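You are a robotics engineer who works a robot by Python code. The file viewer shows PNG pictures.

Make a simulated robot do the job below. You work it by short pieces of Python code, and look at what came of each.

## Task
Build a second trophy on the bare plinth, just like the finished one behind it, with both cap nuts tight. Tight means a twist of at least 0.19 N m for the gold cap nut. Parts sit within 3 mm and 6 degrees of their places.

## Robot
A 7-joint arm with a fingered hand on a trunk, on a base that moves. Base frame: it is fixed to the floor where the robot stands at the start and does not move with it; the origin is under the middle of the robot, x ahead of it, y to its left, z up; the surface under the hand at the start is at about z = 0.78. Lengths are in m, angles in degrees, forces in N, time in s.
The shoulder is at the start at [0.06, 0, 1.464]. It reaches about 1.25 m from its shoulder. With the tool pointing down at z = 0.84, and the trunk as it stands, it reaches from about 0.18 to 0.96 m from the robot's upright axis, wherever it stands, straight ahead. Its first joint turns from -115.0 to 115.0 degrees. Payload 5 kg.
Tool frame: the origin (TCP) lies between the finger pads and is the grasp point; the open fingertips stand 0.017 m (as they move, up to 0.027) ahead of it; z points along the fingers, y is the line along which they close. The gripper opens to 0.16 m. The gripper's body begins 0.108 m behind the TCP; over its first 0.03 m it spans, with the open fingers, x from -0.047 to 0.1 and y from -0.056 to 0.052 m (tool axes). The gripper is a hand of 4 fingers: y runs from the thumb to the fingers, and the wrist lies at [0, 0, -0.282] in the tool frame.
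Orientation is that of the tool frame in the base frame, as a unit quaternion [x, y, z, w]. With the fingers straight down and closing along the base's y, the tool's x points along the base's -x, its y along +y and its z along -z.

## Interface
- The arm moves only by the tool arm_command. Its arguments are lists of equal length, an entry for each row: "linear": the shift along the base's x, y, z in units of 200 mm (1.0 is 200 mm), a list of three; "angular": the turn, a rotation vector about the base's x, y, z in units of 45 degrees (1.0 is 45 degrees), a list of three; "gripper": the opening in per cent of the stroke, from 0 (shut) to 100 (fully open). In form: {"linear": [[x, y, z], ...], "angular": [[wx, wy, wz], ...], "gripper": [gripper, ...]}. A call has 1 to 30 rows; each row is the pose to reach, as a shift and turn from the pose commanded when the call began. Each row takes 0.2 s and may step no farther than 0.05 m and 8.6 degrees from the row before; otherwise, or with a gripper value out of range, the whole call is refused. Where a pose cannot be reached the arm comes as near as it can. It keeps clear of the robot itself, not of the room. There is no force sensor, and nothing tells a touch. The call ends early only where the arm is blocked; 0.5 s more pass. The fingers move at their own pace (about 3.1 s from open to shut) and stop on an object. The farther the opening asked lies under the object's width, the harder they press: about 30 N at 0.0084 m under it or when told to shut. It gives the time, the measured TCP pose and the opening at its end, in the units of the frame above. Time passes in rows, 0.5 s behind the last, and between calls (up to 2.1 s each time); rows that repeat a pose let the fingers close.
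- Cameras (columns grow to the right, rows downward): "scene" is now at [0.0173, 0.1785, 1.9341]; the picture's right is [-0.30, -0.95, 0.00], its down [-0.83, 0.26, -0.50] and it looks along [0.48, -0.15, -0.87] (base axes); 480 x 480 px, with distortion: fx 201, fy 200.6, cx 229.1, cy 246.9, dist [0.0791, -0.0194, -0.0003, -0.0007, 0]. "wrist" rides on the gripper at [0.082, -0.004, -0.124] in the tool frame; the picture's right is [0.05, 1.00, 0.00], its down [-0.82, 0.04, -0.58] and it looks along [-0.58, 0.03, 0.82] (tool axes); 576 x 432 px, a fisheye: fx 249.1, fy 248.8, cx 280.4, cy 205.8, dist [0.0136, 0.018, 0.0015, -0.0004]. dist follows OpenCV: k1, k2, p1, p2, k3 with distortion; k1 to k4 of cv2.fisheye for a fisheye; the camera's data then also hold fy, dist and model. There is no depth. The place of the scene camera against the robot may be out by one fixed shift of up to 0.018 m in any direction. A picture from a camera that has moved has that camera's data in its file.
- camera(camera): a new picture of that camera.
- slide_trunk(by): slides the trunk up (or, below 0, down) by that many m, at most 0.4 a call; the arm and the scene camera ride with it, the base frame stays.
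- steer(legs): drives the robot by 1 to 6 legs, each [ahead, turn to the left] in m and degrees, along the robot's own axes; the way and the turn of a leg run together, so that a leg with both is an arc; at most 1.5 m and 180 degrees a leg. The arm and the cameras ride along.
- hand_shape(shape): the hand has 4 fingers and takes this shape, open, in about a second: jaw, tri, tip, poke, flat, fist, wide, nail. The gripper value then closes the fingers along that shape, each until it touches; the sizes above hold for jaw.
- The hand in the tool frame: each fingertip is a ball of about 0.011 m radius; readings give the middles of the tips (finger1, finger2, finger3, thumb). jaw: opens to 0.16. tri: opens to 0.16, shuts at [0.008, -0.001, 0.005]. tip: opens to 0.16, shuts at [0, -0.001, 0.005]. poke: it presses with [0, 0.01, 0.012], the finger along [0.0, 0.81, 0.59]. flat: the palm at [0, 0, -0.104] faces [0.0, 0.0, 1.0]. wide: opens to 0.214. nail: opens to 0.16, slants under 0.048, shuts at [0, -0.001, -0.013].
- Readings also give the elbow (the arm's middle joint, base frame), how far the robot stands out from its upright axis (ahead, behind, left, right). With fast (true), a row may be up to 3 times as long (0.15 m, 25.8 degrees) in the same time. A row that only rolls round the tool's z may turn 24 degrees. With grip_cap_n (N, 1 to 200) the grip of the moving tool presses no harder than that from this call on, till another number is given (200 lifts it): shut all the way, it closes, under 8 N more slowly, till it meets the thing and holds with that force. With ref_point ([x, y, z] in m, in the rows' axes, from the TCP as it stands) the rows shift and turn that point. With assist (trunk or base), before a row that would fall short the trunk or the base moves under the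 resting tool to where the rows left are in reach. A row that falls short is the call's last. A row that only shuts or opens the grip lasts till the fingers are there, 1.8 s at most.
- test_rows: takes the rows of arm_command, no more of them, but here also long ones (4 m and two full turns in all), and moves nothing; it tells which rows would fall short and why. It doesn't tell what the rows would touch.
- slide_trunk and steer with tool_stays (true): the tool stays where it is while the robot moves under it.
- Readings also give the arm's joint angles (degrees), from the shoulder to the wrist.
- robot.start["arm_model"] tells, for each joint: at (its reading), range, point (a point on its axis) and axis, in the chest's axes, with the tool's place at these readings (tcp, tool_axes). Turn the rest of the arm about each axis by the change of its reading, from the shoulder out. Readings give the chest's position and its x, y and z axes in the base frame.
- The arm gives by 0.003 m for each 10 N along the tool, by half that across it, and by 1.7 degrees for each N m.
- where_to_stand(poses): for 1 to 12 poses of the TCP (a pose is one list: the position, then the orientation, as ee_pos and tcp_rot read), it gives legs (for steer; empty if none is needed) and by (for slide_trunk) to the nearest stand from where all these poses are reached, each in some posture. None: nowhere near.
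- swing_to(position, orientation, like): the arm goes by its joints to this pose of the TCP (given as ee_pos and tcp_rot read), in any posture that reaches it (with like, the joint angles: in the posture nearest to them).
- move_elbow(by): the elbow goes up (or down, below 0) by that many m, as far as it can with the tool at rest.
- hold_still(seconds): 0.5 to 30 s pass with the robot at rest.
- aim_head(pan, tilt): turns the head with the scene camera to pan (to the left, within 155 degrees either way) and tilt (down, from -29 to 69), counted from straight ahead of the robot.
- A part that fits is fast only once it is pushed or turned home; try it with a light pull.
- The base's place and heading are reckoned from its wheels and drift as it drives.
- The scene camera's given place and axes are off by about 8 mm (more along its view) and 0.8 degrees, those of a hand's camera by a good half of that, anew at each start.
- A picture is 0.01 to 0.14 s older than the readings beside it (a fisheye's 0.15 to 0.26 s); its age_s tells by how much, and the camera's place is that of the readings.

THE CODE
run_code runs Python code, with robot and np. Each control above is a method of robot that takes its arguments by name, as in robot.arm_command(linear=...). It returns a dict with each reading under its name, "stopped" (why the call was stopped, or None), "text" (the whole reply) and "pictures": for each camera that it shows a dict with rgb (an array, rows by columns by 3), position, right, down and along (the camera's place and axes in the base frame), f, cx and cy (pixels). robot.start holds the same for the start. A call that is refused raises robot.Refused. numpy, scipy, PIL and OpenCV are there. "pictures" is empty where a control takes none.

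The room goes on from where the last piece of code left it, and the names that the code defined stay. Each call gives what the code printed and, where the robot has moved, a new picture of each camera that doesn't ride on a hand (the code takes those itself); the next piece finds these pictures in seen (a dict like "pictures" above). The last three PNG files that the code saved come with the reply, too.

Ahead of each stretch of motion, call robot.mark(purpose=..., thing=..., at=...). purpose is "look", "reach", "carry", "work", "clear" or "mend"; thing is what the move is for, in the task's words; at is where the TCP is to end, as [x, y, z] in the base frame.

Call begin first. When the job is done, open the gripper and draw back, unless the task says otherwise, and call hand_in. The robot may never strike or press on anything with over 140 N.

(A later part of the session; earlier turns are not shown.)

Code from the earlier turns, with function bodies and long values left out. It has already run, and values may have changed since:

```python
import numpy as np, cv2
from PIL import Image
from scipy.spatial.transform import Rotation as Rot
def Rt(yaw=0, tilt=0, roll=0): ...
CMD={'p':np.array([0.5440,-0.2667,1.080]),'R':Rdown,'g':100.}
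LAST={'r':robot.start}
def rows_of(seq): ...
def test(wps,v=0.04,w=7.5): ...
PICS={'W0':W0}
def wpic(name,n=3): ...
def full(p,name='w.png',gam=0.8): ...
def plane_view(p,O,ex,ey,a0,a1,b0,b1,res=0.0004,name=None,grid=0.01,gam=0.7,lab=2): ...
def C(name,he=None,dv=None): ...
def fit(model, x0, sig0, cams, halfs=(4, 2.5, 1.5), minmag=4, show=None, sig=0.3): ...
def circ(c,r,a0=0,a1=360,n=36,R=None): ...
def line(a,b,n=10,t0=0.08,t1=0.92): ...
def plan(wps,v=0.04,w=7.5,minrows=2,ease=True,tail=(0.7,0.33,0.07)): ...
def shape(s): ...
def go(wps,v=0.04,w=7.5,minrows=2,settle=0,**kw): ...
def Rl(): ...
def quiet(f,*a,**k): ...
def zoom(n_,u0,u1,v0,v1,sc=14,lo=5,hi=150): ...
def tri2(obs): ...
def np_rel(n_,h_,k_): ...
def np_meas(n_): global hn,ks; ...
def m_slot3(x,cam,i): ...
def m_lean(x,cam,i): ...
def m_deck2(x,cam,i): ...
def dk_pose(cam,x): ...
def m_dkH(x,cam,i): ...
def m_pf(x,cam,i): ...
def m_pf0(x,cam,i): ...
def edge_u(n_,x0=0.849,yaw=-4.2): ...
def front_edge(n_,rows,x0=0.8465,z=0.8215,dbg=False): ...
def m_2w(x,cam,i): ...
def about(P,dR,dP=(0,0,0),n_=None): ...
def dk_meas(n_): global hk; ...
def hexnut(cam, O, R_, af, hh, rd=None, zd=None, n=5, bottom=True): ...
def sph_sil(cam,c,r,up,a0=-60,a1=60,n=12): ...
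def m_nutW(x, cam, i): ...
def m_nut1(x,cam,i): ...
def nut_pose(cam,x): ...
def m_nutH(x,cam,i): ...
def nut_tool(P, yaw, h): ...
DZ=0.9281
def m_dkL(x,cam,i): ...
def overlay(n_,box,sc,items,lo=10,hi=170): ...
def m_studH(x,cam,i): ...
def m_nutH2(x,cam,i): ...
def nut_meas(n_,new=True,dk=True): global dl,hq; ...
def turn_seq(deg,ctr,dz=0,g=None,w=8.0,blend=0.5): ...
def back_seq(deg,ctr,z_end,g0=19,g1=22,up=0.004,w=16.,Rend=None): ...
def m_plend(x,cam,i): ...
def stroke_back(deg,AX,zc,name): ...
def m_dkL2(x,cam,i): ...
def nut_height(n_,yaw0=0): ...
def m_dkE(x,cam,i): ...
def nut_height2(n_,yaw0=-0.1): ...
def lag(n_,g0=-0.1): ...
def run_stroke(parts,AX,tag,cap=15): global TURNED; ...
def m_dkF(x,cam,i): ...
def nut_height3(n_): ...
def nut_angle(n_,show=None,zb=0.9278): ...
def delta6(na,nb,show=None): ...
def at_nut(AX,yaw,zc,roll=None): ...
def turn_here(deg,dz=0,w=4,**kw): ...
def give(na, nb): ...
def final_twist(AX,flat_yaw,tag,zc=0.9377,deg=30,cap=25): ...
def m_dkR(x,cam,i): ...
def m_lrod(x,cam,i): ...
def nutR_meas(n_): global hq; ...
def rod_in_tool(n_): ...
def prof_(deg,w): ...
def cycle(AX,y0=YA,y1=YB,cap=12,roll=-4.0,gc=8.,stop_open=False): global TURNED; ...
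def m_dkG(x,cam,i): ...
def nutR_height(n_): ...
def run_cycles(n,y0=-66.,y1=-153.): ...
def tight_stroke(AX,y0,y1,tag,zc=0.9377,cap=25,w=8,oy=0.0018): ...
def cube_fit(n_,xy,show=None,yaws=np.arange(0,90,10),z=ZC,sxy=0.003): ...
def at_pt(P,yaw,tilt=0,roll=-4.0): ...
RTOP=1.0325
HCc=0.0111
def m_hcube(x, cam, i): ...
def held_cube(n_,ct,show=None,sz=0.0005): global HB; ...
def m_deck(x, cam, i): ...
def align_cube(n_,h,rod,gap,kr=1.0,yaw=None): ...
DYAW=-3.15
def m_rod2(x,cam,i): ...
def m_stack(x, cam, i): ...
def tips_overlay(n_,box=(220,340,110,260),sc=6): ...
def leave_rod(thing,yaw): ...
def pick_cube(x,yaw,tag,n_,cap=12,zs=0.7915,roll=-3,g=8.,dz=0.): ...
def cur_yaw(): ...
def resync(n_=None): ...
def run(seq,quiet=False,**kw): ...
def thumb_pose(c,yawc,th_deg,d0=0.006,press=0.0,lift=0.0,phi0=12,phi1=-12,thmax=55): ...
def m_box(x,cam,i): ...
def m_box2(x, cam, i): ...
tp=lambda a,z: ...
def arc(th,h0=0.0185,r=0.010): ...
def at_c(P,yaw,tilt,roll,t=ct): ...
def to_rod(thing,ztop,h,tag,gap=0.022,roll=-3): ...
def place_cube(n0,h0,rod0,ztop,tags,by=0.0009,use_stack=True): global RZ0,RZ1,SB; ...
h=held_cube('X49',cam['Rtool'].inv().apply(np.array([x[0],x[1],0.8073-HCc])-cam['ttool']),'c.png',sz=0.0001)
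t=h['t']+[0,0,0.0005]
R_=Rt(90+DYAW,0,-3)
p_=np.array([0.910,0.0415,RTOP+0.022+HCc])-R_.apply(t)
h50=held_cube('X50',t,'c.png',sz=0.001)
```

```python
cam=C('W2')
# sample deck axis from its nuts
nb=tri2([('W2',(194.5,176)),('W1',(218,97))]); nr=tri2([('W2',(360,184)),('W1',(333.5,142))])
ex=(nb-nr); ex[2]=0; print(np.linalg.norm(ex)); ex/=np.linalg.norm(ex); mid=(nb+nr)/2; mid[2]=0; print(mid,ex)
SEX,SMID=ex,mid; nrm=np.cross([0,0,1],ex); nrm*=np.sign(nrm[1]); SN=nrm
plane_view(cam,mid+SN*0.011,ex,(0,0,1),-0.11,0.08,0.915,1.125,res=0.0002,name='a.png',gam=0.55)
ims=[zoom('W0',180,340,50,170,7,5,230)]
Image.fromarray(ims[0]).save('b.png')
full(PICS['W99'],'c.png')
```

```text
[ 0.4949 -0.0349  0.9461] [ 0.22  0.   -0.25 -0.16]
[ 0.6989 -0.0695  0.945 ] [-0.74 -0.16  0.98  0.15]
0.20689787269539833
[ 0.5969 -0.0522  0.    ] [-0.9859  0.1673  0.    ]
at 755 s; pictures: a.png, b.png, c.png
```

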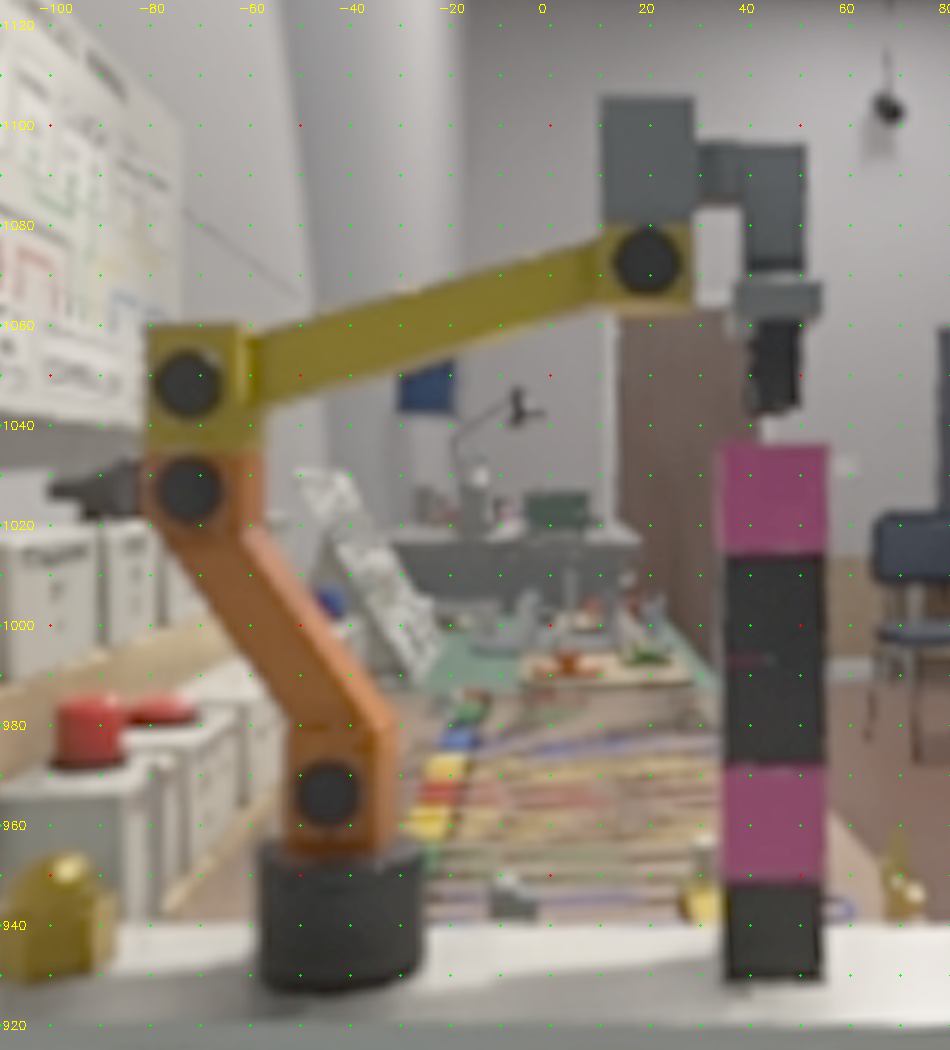

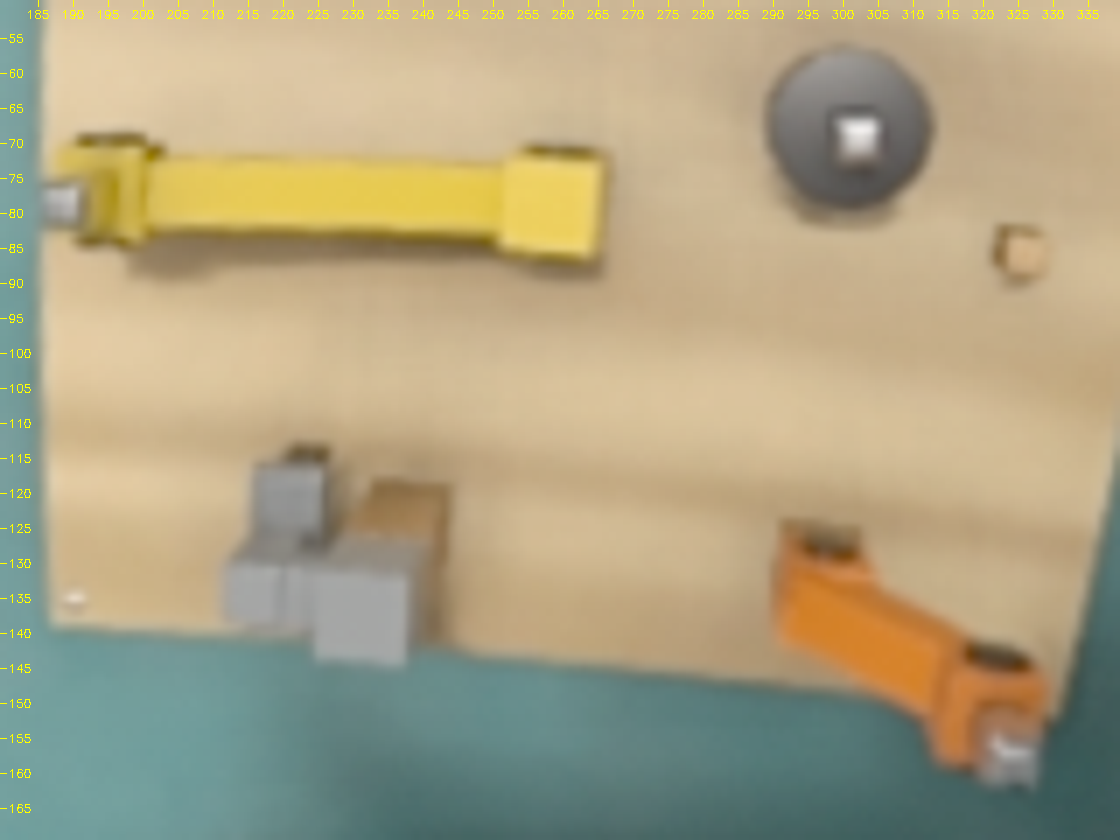

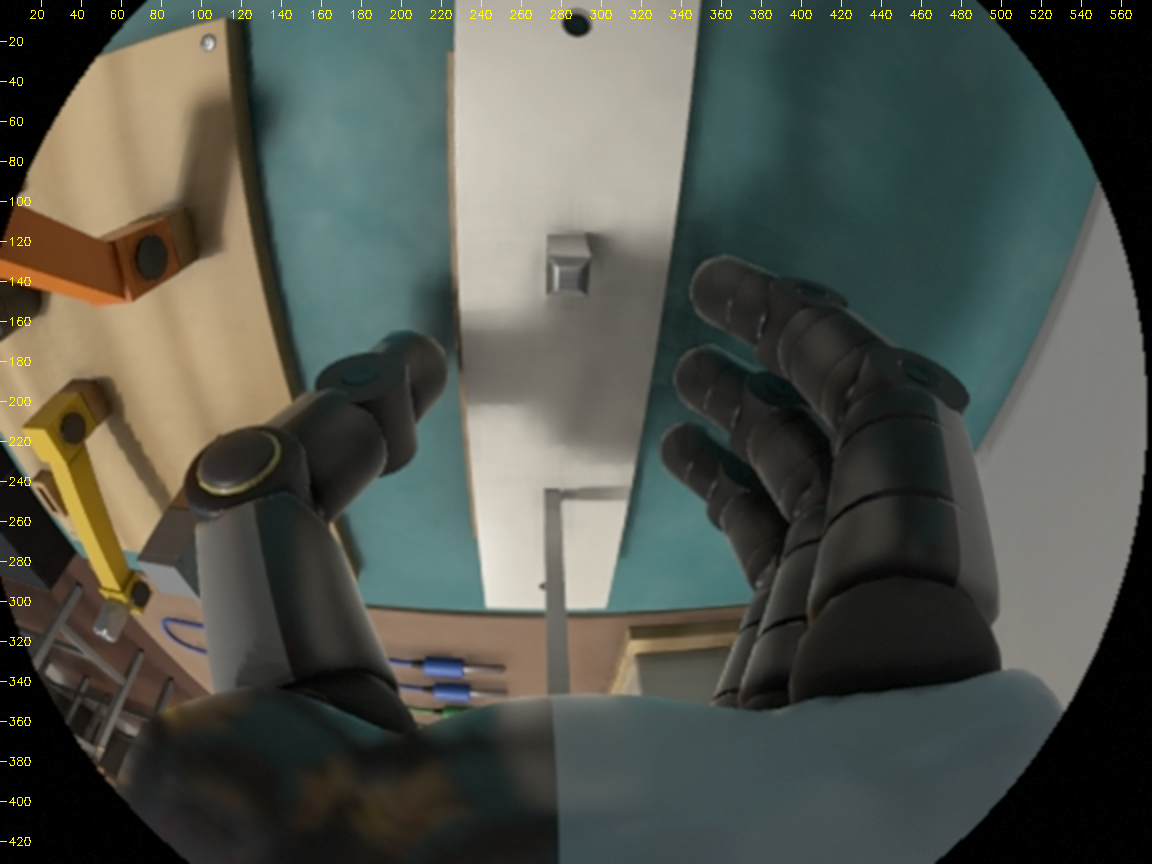

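```python
full(PICS['W67'],'a.png'); full(PICS['W68'],'b.png'); full(PICS['W85'],'c.png')
```

```text
at 755 s; pictures: a.png, b.png, c.png
```

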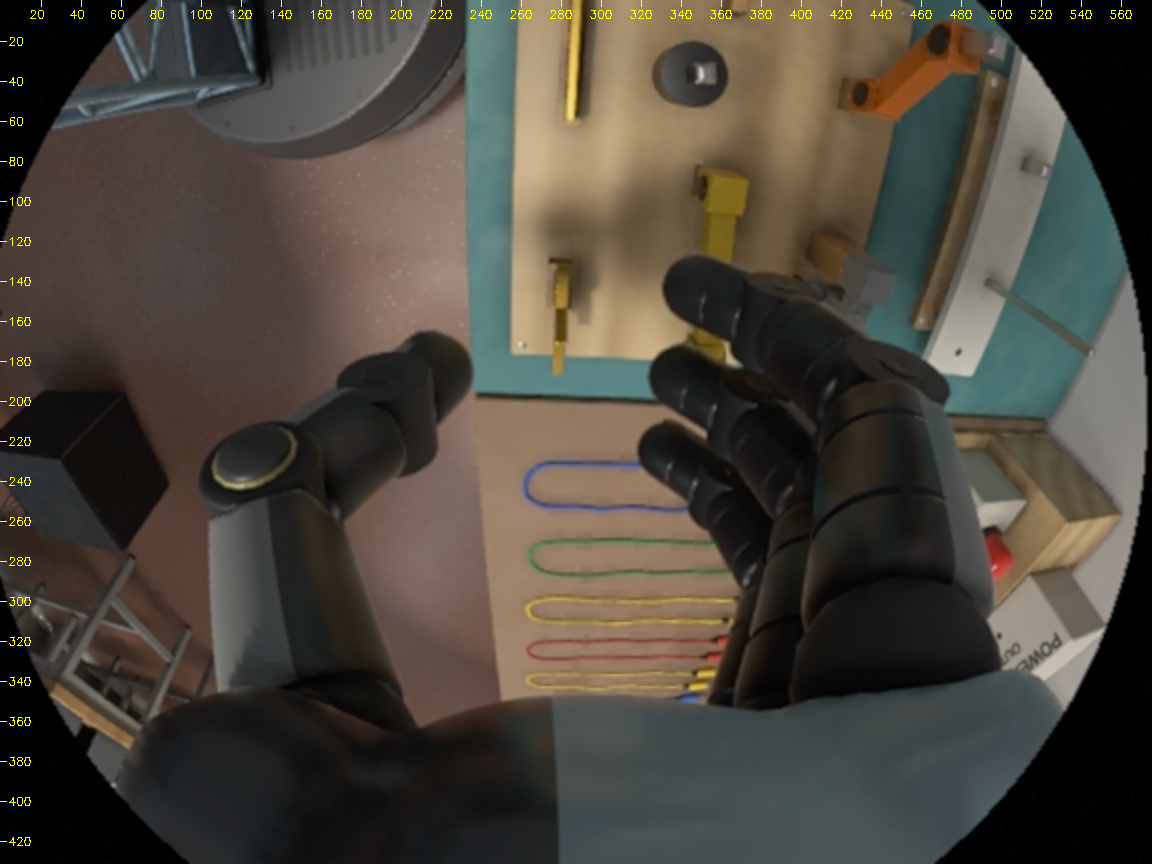

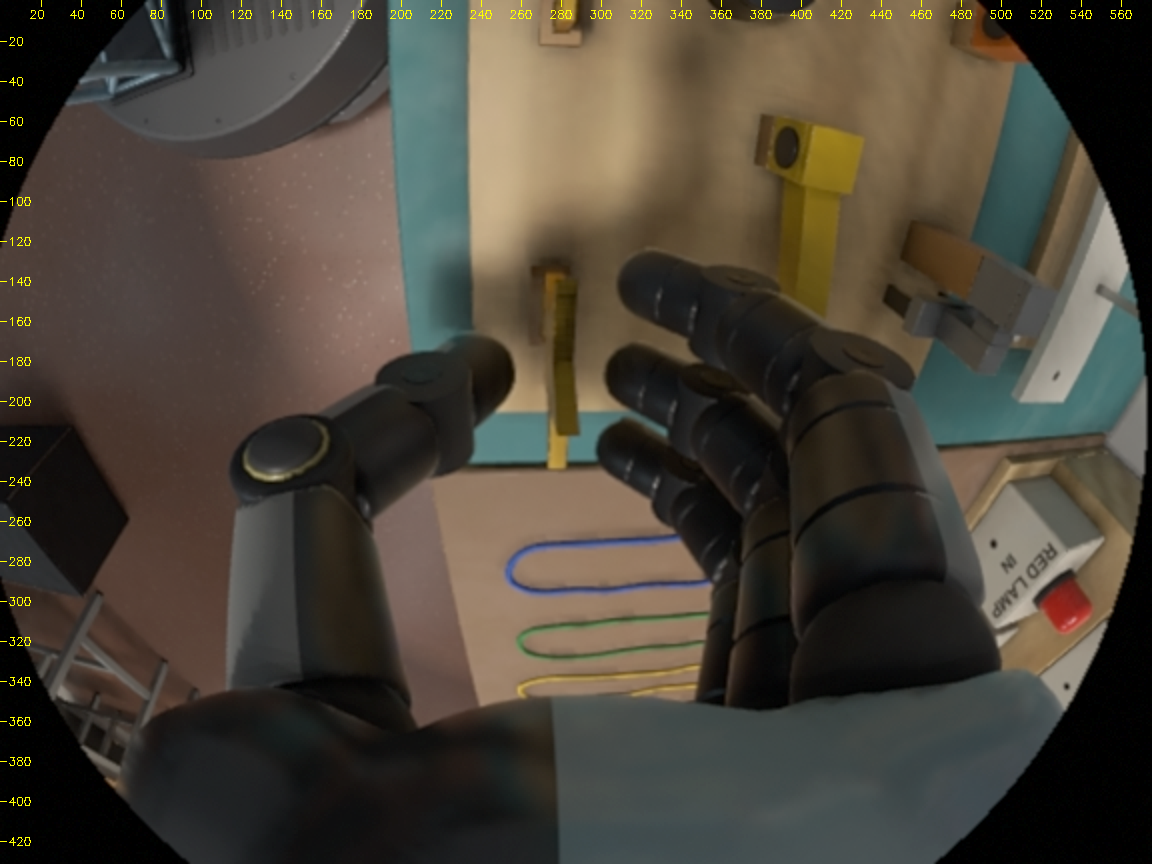

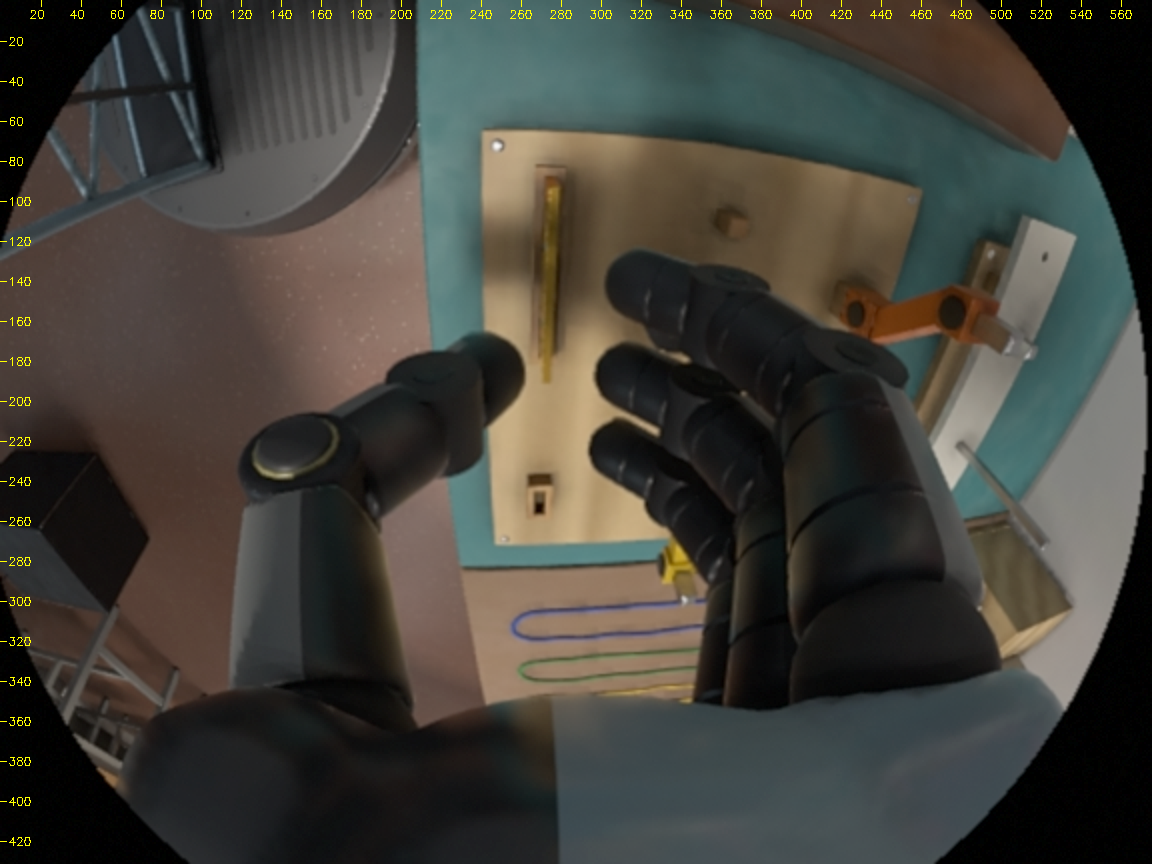

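```python
Image.fromarray(zoom('W98',20,200,90,330,5,5,220)).save('a.png'); Image.fromarray(zoom('W101',10,200,80,340,5,5,220)).save('b.png'); Image.fromarray(zoom('X0',220,340,230,330,9,5,220)).save('c.png')
```

```text
at 755 s; pictures: a.png, b.png, c.png
```

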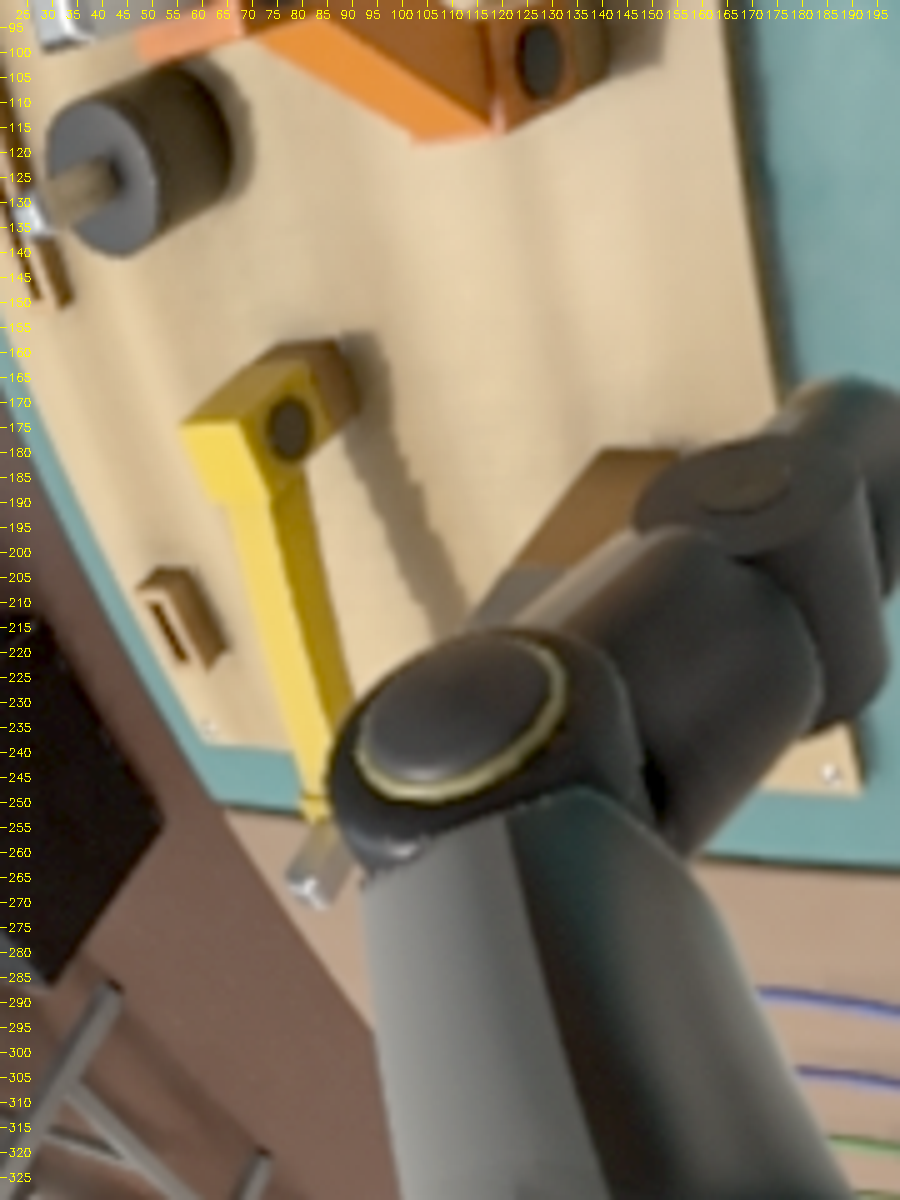

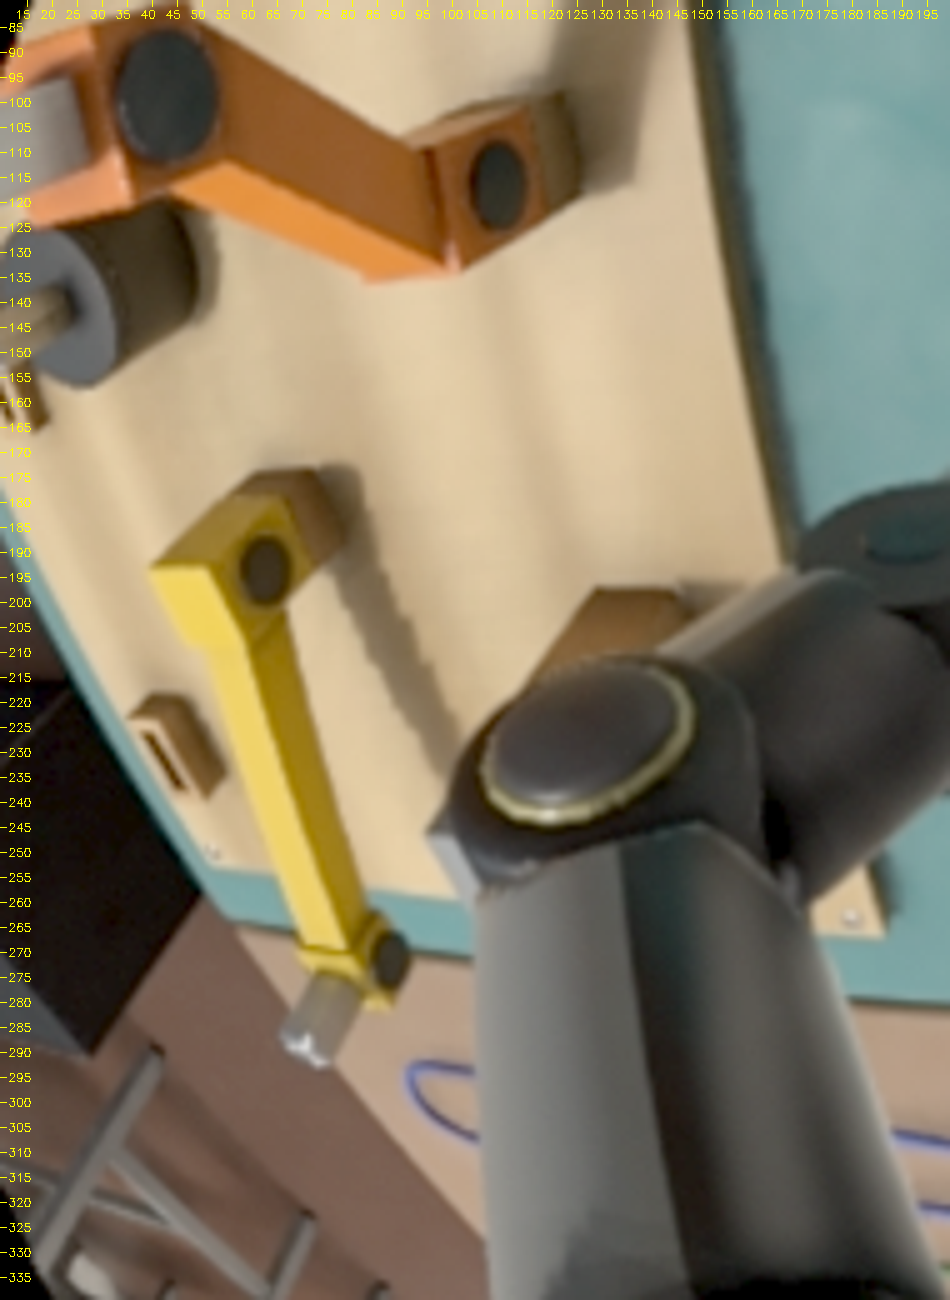

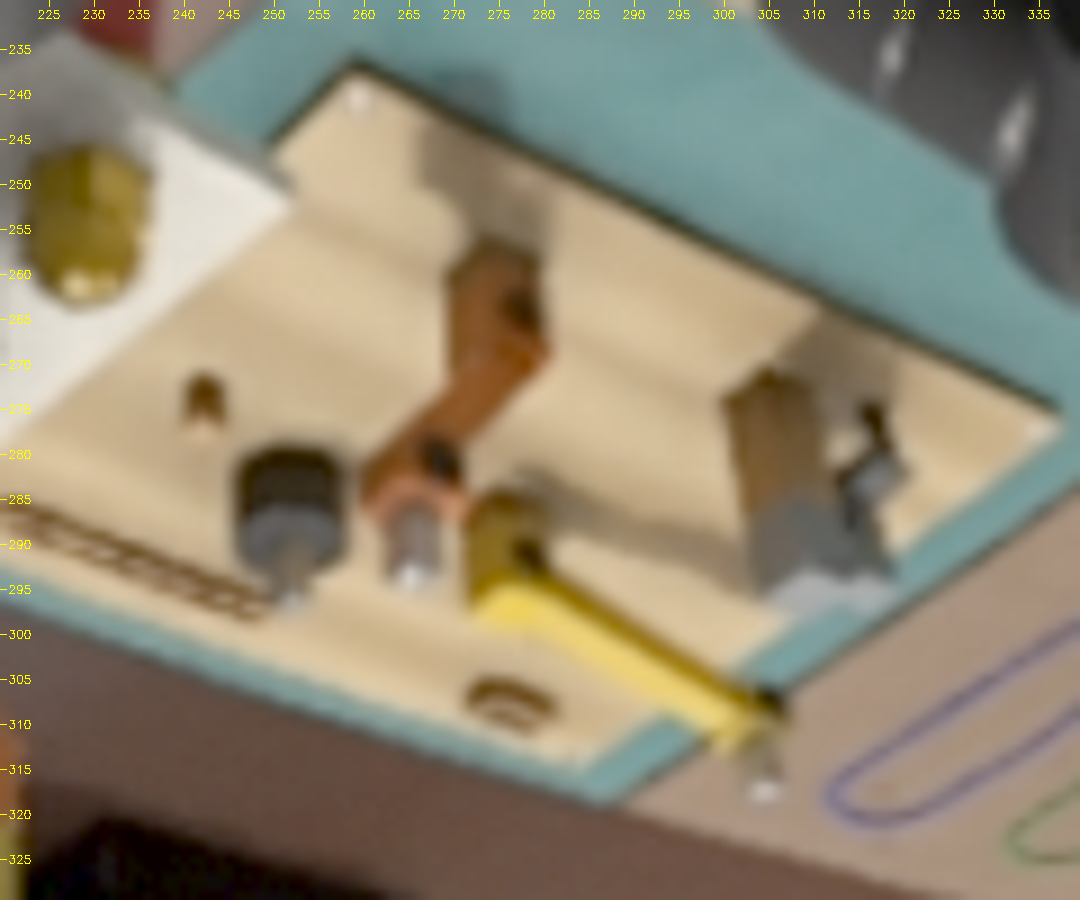

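```python
tri2([('W0',(325.5,86)),('W85',(367.5,112)),('X0',(242,276.5))]); tri2([('W0',(302.3,68.8)),('W67',(354,36)),('X0',(252,296.5))])
def m_base(x,cam,i):
    # x: cx,cy,ztop,r,pegtop,yaw,peg half
    c=np.array([x[0],x[1],x[2]]); out=[circ(c,x[3],0,360,40)]
    return out
xb=fit(m_base,[0.490,-0.2357,0.8175,0.017],[.003,.003,.003,.002],[C('W0'),C('W67'),C('W98')],halfs=(3,2,1.2),minmag=2,show='a.png')
Image.fromarray(np.hstack([plane_view(C(n_),(0,0,0.8345),(0,-1,0),(1,0,0),0.21,0.26,0.465,0.515,res=0.0001,gam=0.6,lab=1) for n_ in ('W0','W67','W1')])).save('b.png')
p_,R_=at_pt((0.49,-0.236,0.807),87,0,-2)
print(robot.test_rows(**rows_of([(np.array([0.85,0.0,1.10]),Rt(80,0,-3),30),(np.array([0.78,-0.22,1.06]),Rt(70,0,-3),30),(np.array([0.55,-0.27,0.99]),Rt(80,0,-3),30),(p_+[0,0,0.06],R_,30),(p_,R_,30)]))['text'])
```

```text
[ 0.5157 -0.1926  0.808 ] [ 0.93 -0.42  0.05  0.43  0.56 -0.65]
[ 0.4907 -0.2357  0.842 ] [ 0.18  0.71 -0.52 -0.11  0.63  0.29]
fit [0.49031, -0.23594, 0.81912, 0.01783] sd [0.00012, 0.0001, 0.00017, 8e-05] n 112 med 0.16
every row is in reach
fingertips at the last pose, as now bent (base frame): [[0.387, -0.261, 0.814], [0.473, -0.235, 0.808], [0.396, -0.201, 0.811], [0.51, -0.237, 0.809]]
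at 755 s; pictures: scene, a.png, b.png
```

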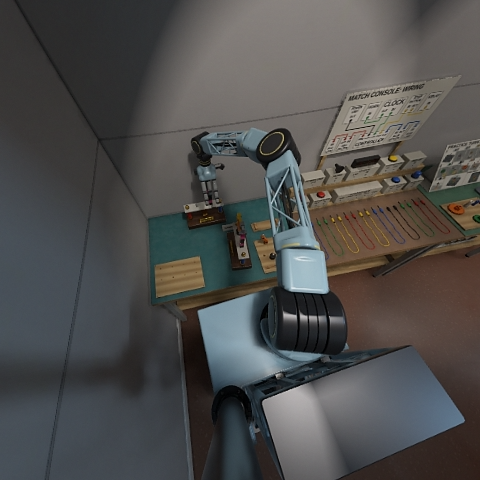

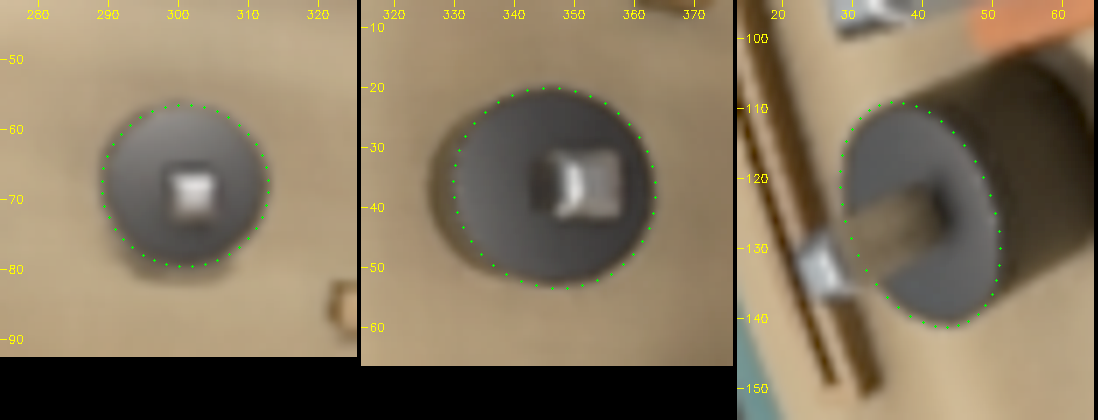

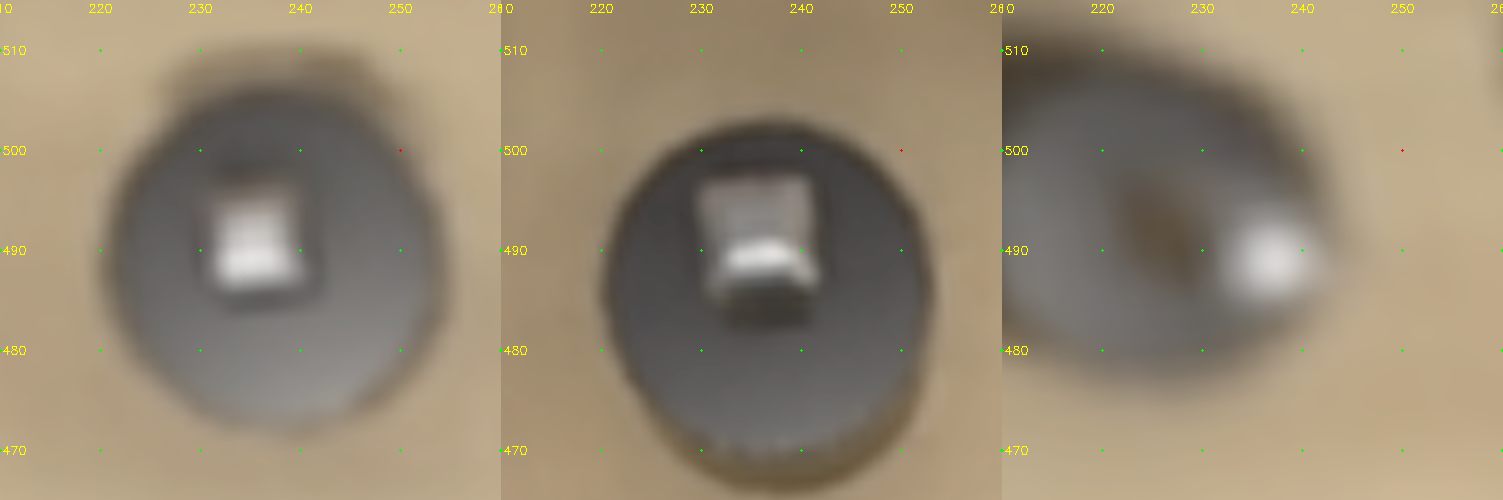

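```python
robot.mark(purpose='clear',thing='pink cube',at=[0.85,0.0,1.10])
p0=CMD['p'].copy(); seq=[(p0,CMD['R'],21.)]*3; CMDs=dict(CMD); CMD['g']=21.
seq+=plan([(np.r_[p0[:2],1.068],None,23),((0.85,0.01,1.10),Rt(82,0,-2),40)],v=[0.02,0.035]); CMD.update(CMDs); run(seq)
wpic('X54',3); full(PICS['X54'],'a.png')
robot.mark(purpose='reach',thing='dark round base of the figure',at=[0.490,-0.236,0.812])
shape('jaw')
p1,R1=at_pt((0.4903,-0.2359,0.862),93,0,-2)
wps=[((0.79,-0.20,1.07),Rt(75,0,-2),60),((0.56,-0.27,0.99),Rt(85,0,-2),31),(p1,R1,31)]
test(wps,v=0.045); go(wps,v=0.045,settle=2); wpic('X55',4); full(PICS['X55'],'b.png'); print(LAST['r']['fingertips'],LAST['r']['text'][-420:])
```

```text
t 758.9 pos [0.8508, 0.0098, 1.1016] err mm [ 0.8 -0.2  1.6] rot err [-0.12  0.28  0.14] open 0.063 stopped None q [29.6, 71.6, 56.4, 77.6, -60.4, 65.3, -137.0]
18 every row is in reach
fingertips at the last pose, as now bent (base frame): [[0.4, -0.271, 0.865], [0.401, -0.241, 0.865], [0.396, -0.211, 0.865], [0.58, -0.232, 0.859]]
t 764.1 pos [0.4917, -0.2363, 0.8693] err mm [ 1.7 -0.4  2. ] rot err [-0.03  0.19  0.16] open 0.0499 stopped None q [62.3, 75.0, 36.5, 117.3, -99.6, 37.5, -131.7]
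[[0.0299, 0.0365, 0.0062], [0.0001, 0.0352, 0.0064], [-0.0298, 0.0361, 0.0059], [-0.0004, -0.0372, 0.0043]]  angles: [62.3, 75.0, 36.5, 117.3, -99.6, 37.5, -131.7]
elbow: [0.3116, -0.4218, 1.5279]
joints allow a turn about the tool's z of: [320.0, -40.0]
trunk travel left (down, up): [-0.788, 0.202]
robot x, y, heading: [-0.0012, -0.0003, -0.1]
stands out: [0.579, 0.31, 0.35, 0.52]
chest position: [-0.0003, -0.0002, 1.4319]
chest axes: [[1.0, 0.0, 0.0], [0.0, 1.0, 0.0001], [0.0, -0.0001, 1.0]]
head pan, tilt: [-17.7, 60.0]
at 764 s; pictures: scene, a.png, b.png
```

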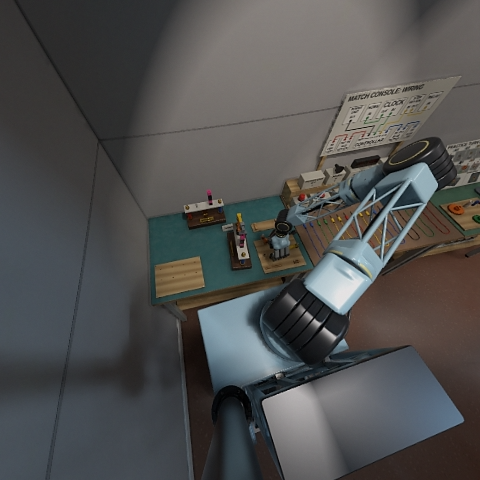

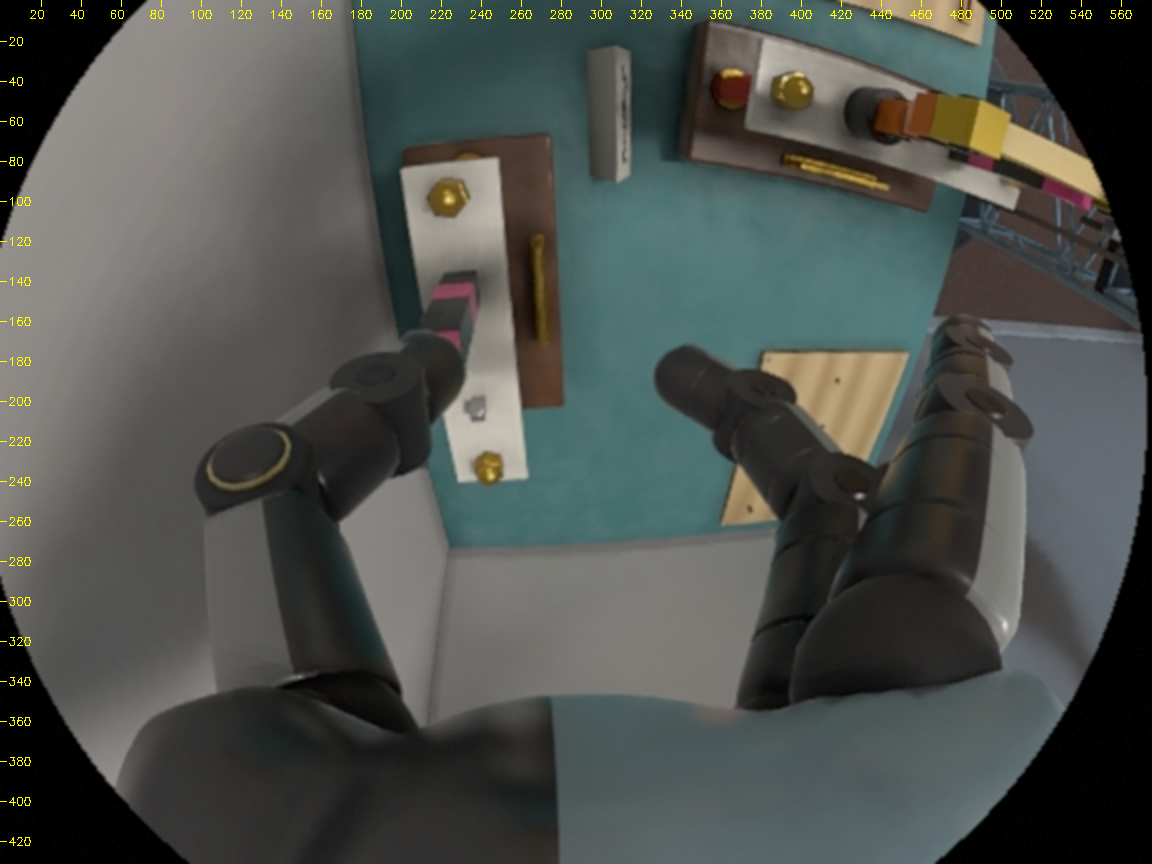

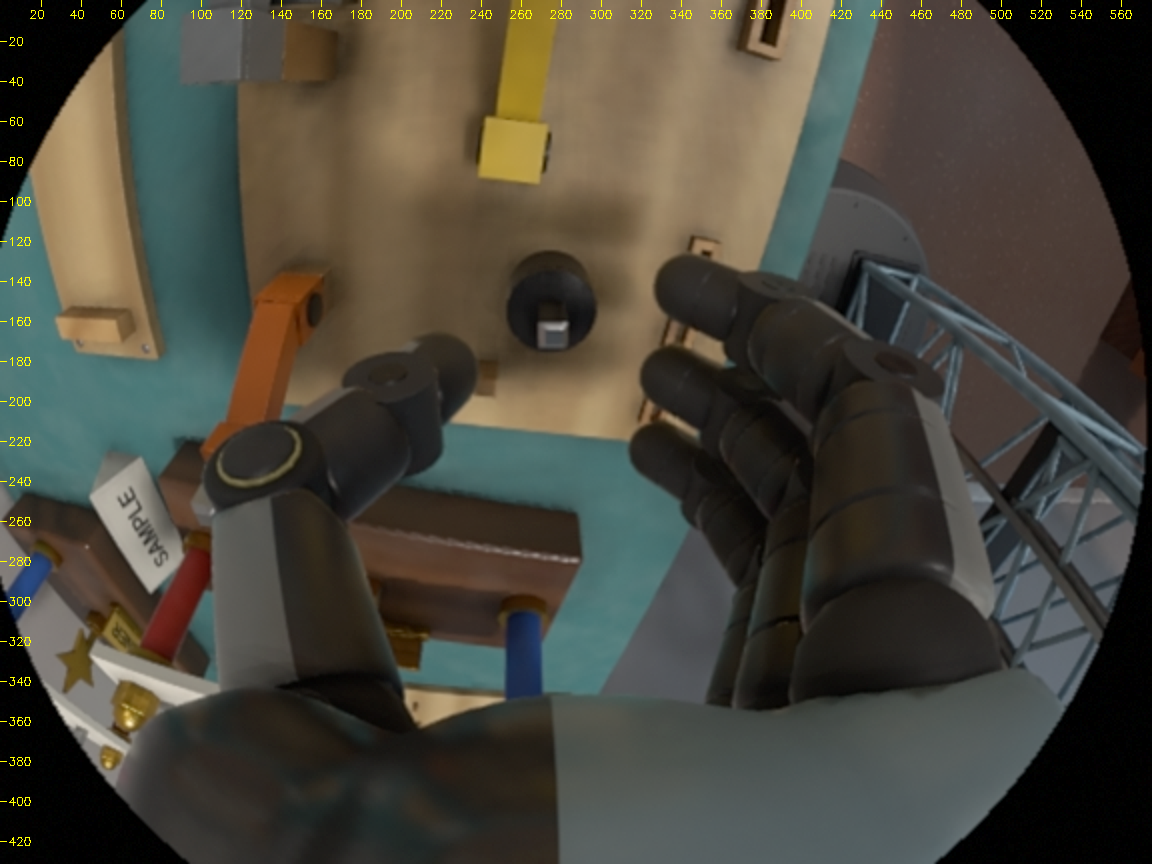

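```python
BR=0.0176; BH=0.027; PEG=0.005; PEGH=0.018
def m_b2(x,cam,i):
    # x: cx,cy,zbot,r,h,yaw,peg half,peg height
    c=np.array([x[0],x[1],x[2]]); d=cam['position']-c; a=np.degrees(np.arctan2(d[1],d[0])); Rb=Rot.from_euler('z',x[5],degrees=True); q=x[6]; top=c+[0,0,x[4]]
    P=lambda a_,b_,z:top+Rb.apply([a_,b_,z]); zt=x[7]-0.002
    return [circ(top,x[3],a-150,a+150,36),circ(c,x[3],a-65,a+65,16),line(P(-q,-q,0),P(q,-q,0),6,.2,.8),line(P(-q,-q,zt),P(q,-q,zt),6,.2,.8),line(P(-q,-q,zt),P(-q,q,zt),6,.15,.85),line(P(q,-q,zt),P(q,q,zt),6,.15,.85),line(P(-q+.002,q-.002,zt+.002),P(q-.002,q-.002,zt+.002),5,.1,.9)]
xb=fit(m_b2,[0.4903,-0.2359,0.7915,BR,BH,4,PEG,0.02],[.003,.003,.0005,.001,.002,8,.001,.003],[C('X55')],halfs=(3,2,1.2),minmag=2,show='c.png')
Image.fromarray(zoom('X55',245,305,118,185,14,5,160)).save('a.png')
```

```text
fit [0.49142, -0.23423, 0.79152, 0.01797, 0.0259, 4.88432, 0.00548, 0.02273] sd [9e-05, 0.0003, 0.0005, 0.00013, 0.00059, 2.22507, 9e-05, 0.0004] n 77 med 0.10
at 764 s; pictures: c.png, a.png
```

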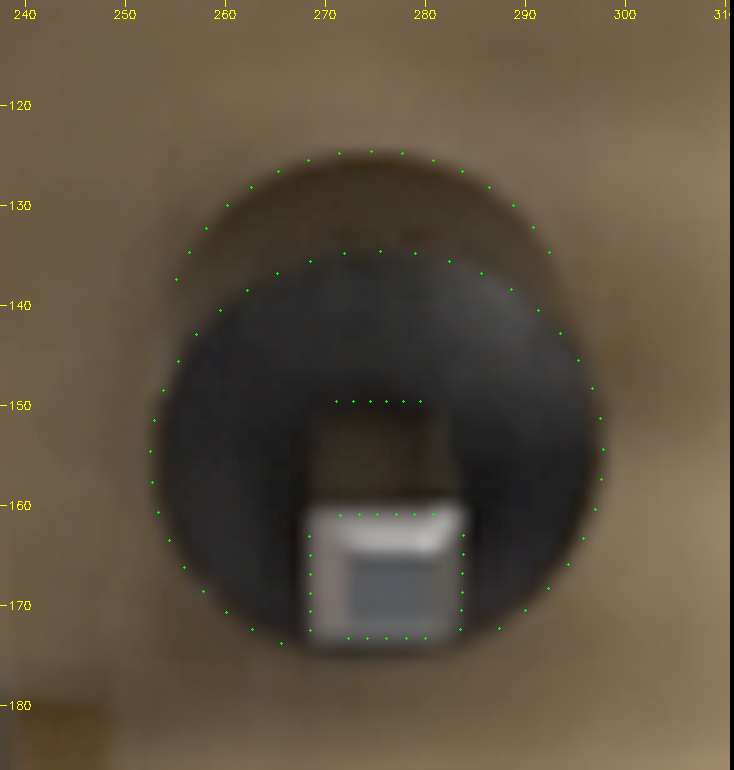

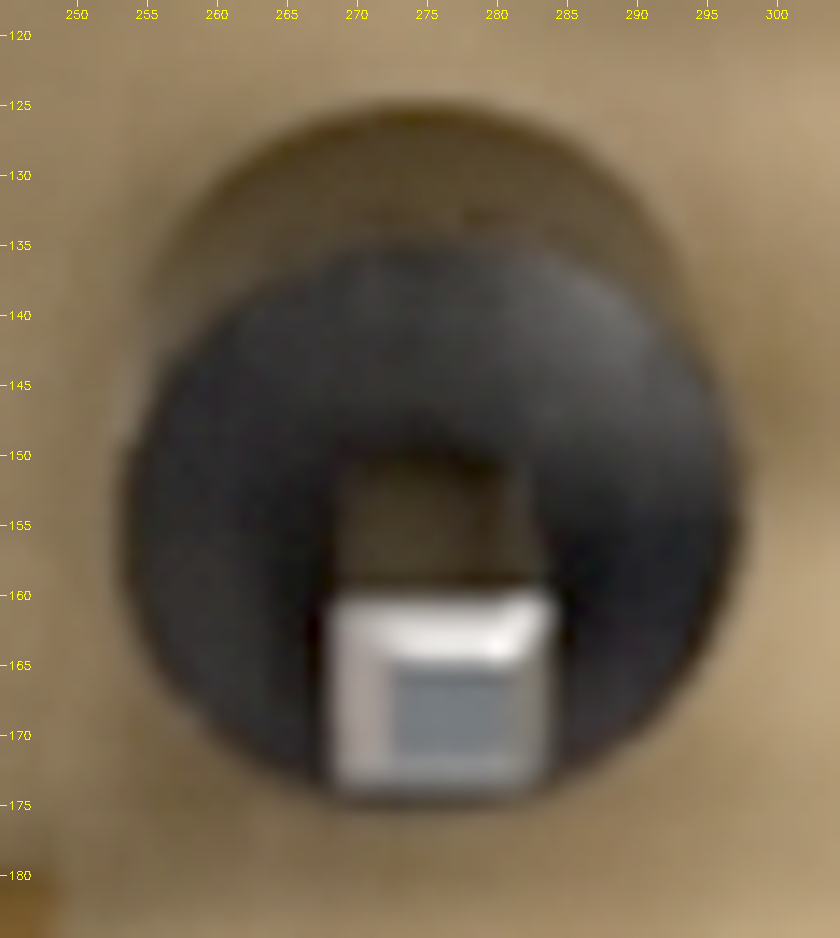

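```python
e=CMD['p']-C('X55')['ttool']
p_,R_=at_pt([xb[0]+0.6*e[0],xb[1]+0.6*e[1],0.7915+0.0128],94.5,0,-3)
seq=plan([(p_,R_,28)],v=0.016)+[(p_,R_,17.)]*8
r=run(seq,grip_cap_n=12); print(r['fingertips']); wpic('X56',4)
BR=0.018; BH=0.026; PEG=0.0055; PEGH=0.0227
def m_hb(x,cam,i):
    # x: bottom centre xyz, rotvec deg on HB (local x toward camera)
    Rb=Rot.from_rotvec(np.radians(x[3:6]))*HB; c=np.array(x[:3]); top=c+Rb.apply([0,0,BH]); q=PEG; zt=PEGH-0.002; P=lambda a_,b_,z:top+Rb.apply([a_,b_,z])
    return [circ(top,BR,-60,60,16,Rb),circ(top,BR,115,140,4,Rb),circ(top,BR,-140,-115,4,Rb),circ(c,BR,-55,55,16,Rb),line(P(q,-q,0),P(q,q,0),6,.2,.8),line(P(q,-q,zt),P(q,q,zt),8,.15,.85),line(P(q,-q,zt),P(-q,-q,zt),8,.15,.85),line(P(q,q,zt),P(-q,q,zt),8,.15,.85),line(P(-q+.002,-q+.002,zt+.002),P(-q+.002,q-.002,zt+.002),6,.1,.9),line(P(q,-q,0),P(q,-q,zt),5,.3,.9),line(P(q,q,0),P(q,q,zt),5,.3,.9)]
def held(model,n_,ct,show=None,sz=0.0005,sr=3,halfs=(3.5,2,1.3),sxy=0.002):
    global HB
    cam=C(n_); ex=cam['Rtool'].apply([1,0,0]); HB=Rot.from_euler('z',np.arctan2(ex[1],ex[0])); c0=cam['ttool']+cam['Rtool'].apply(ct)
    x=quiet(fit,model,np.r_[c0,0,0,0],[sxy,sxy,sz,sr,sr,sr],[cam],halfs=halfs,minmag=2,show=show)
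    Rb=Rot.from_rotvec(np.radians(x[3:6]))*HB; t=cam['Rtool'].inv().apply(x[:3]-cam['ttool']); up=Rb.apply([0,0,1]); e=Rb.apply([1,0,0]); yaw=(np.degrees(np.arctan2(e[1],e[0]))+45)%90-45
    print(n_,'bottom',np.round(x[:3],4),'in tool',np.round(t*1000,2),'lean x,y deg',np.round(np.degrees(up[:2]),1),'yaw %.1f'%yaw)
    return dict(bot=x[:3],R=Rb,t=t,up=up,yaw=yaw,Rt=cam['Rtool'].inv()*Rb)
cam=C('X56'); hb=held(m_hb,'X56',cam['Rtool'].inv().apply(np.r_[xb[:2],0.7915]-cam['ttool']),'c.png',sz=0.0001)
Image.fromarray(zoom('X56',215,345,125,250,7,5,160)).save('a.png')
```

```text
t 768.0 pos [0.4909, -0.2351, 0.8093] err mm [-0.2 -1.  -0.3] rot err [ 0.03  0.   -0.12] open 0.0302 stopped None q [60.3, 81.0, 33.9, 112.1, -102.6, 37.0, -131.9]
[[0.03, 0.0184, 0.004], [0.0004, 0.0283, 0.0058], [-0.0295, 0.0194, 0.0049], [-0.0006, -0.0257, 0.0032]]
X56 bottom [ 0.4888 -0.2338  0.7915] in tool [-0.81  0.69 17.98] lean x,y deg [-0.7  0.1] yaw 3.0
at 768 s; pictures: scene, c.png, a.png
```

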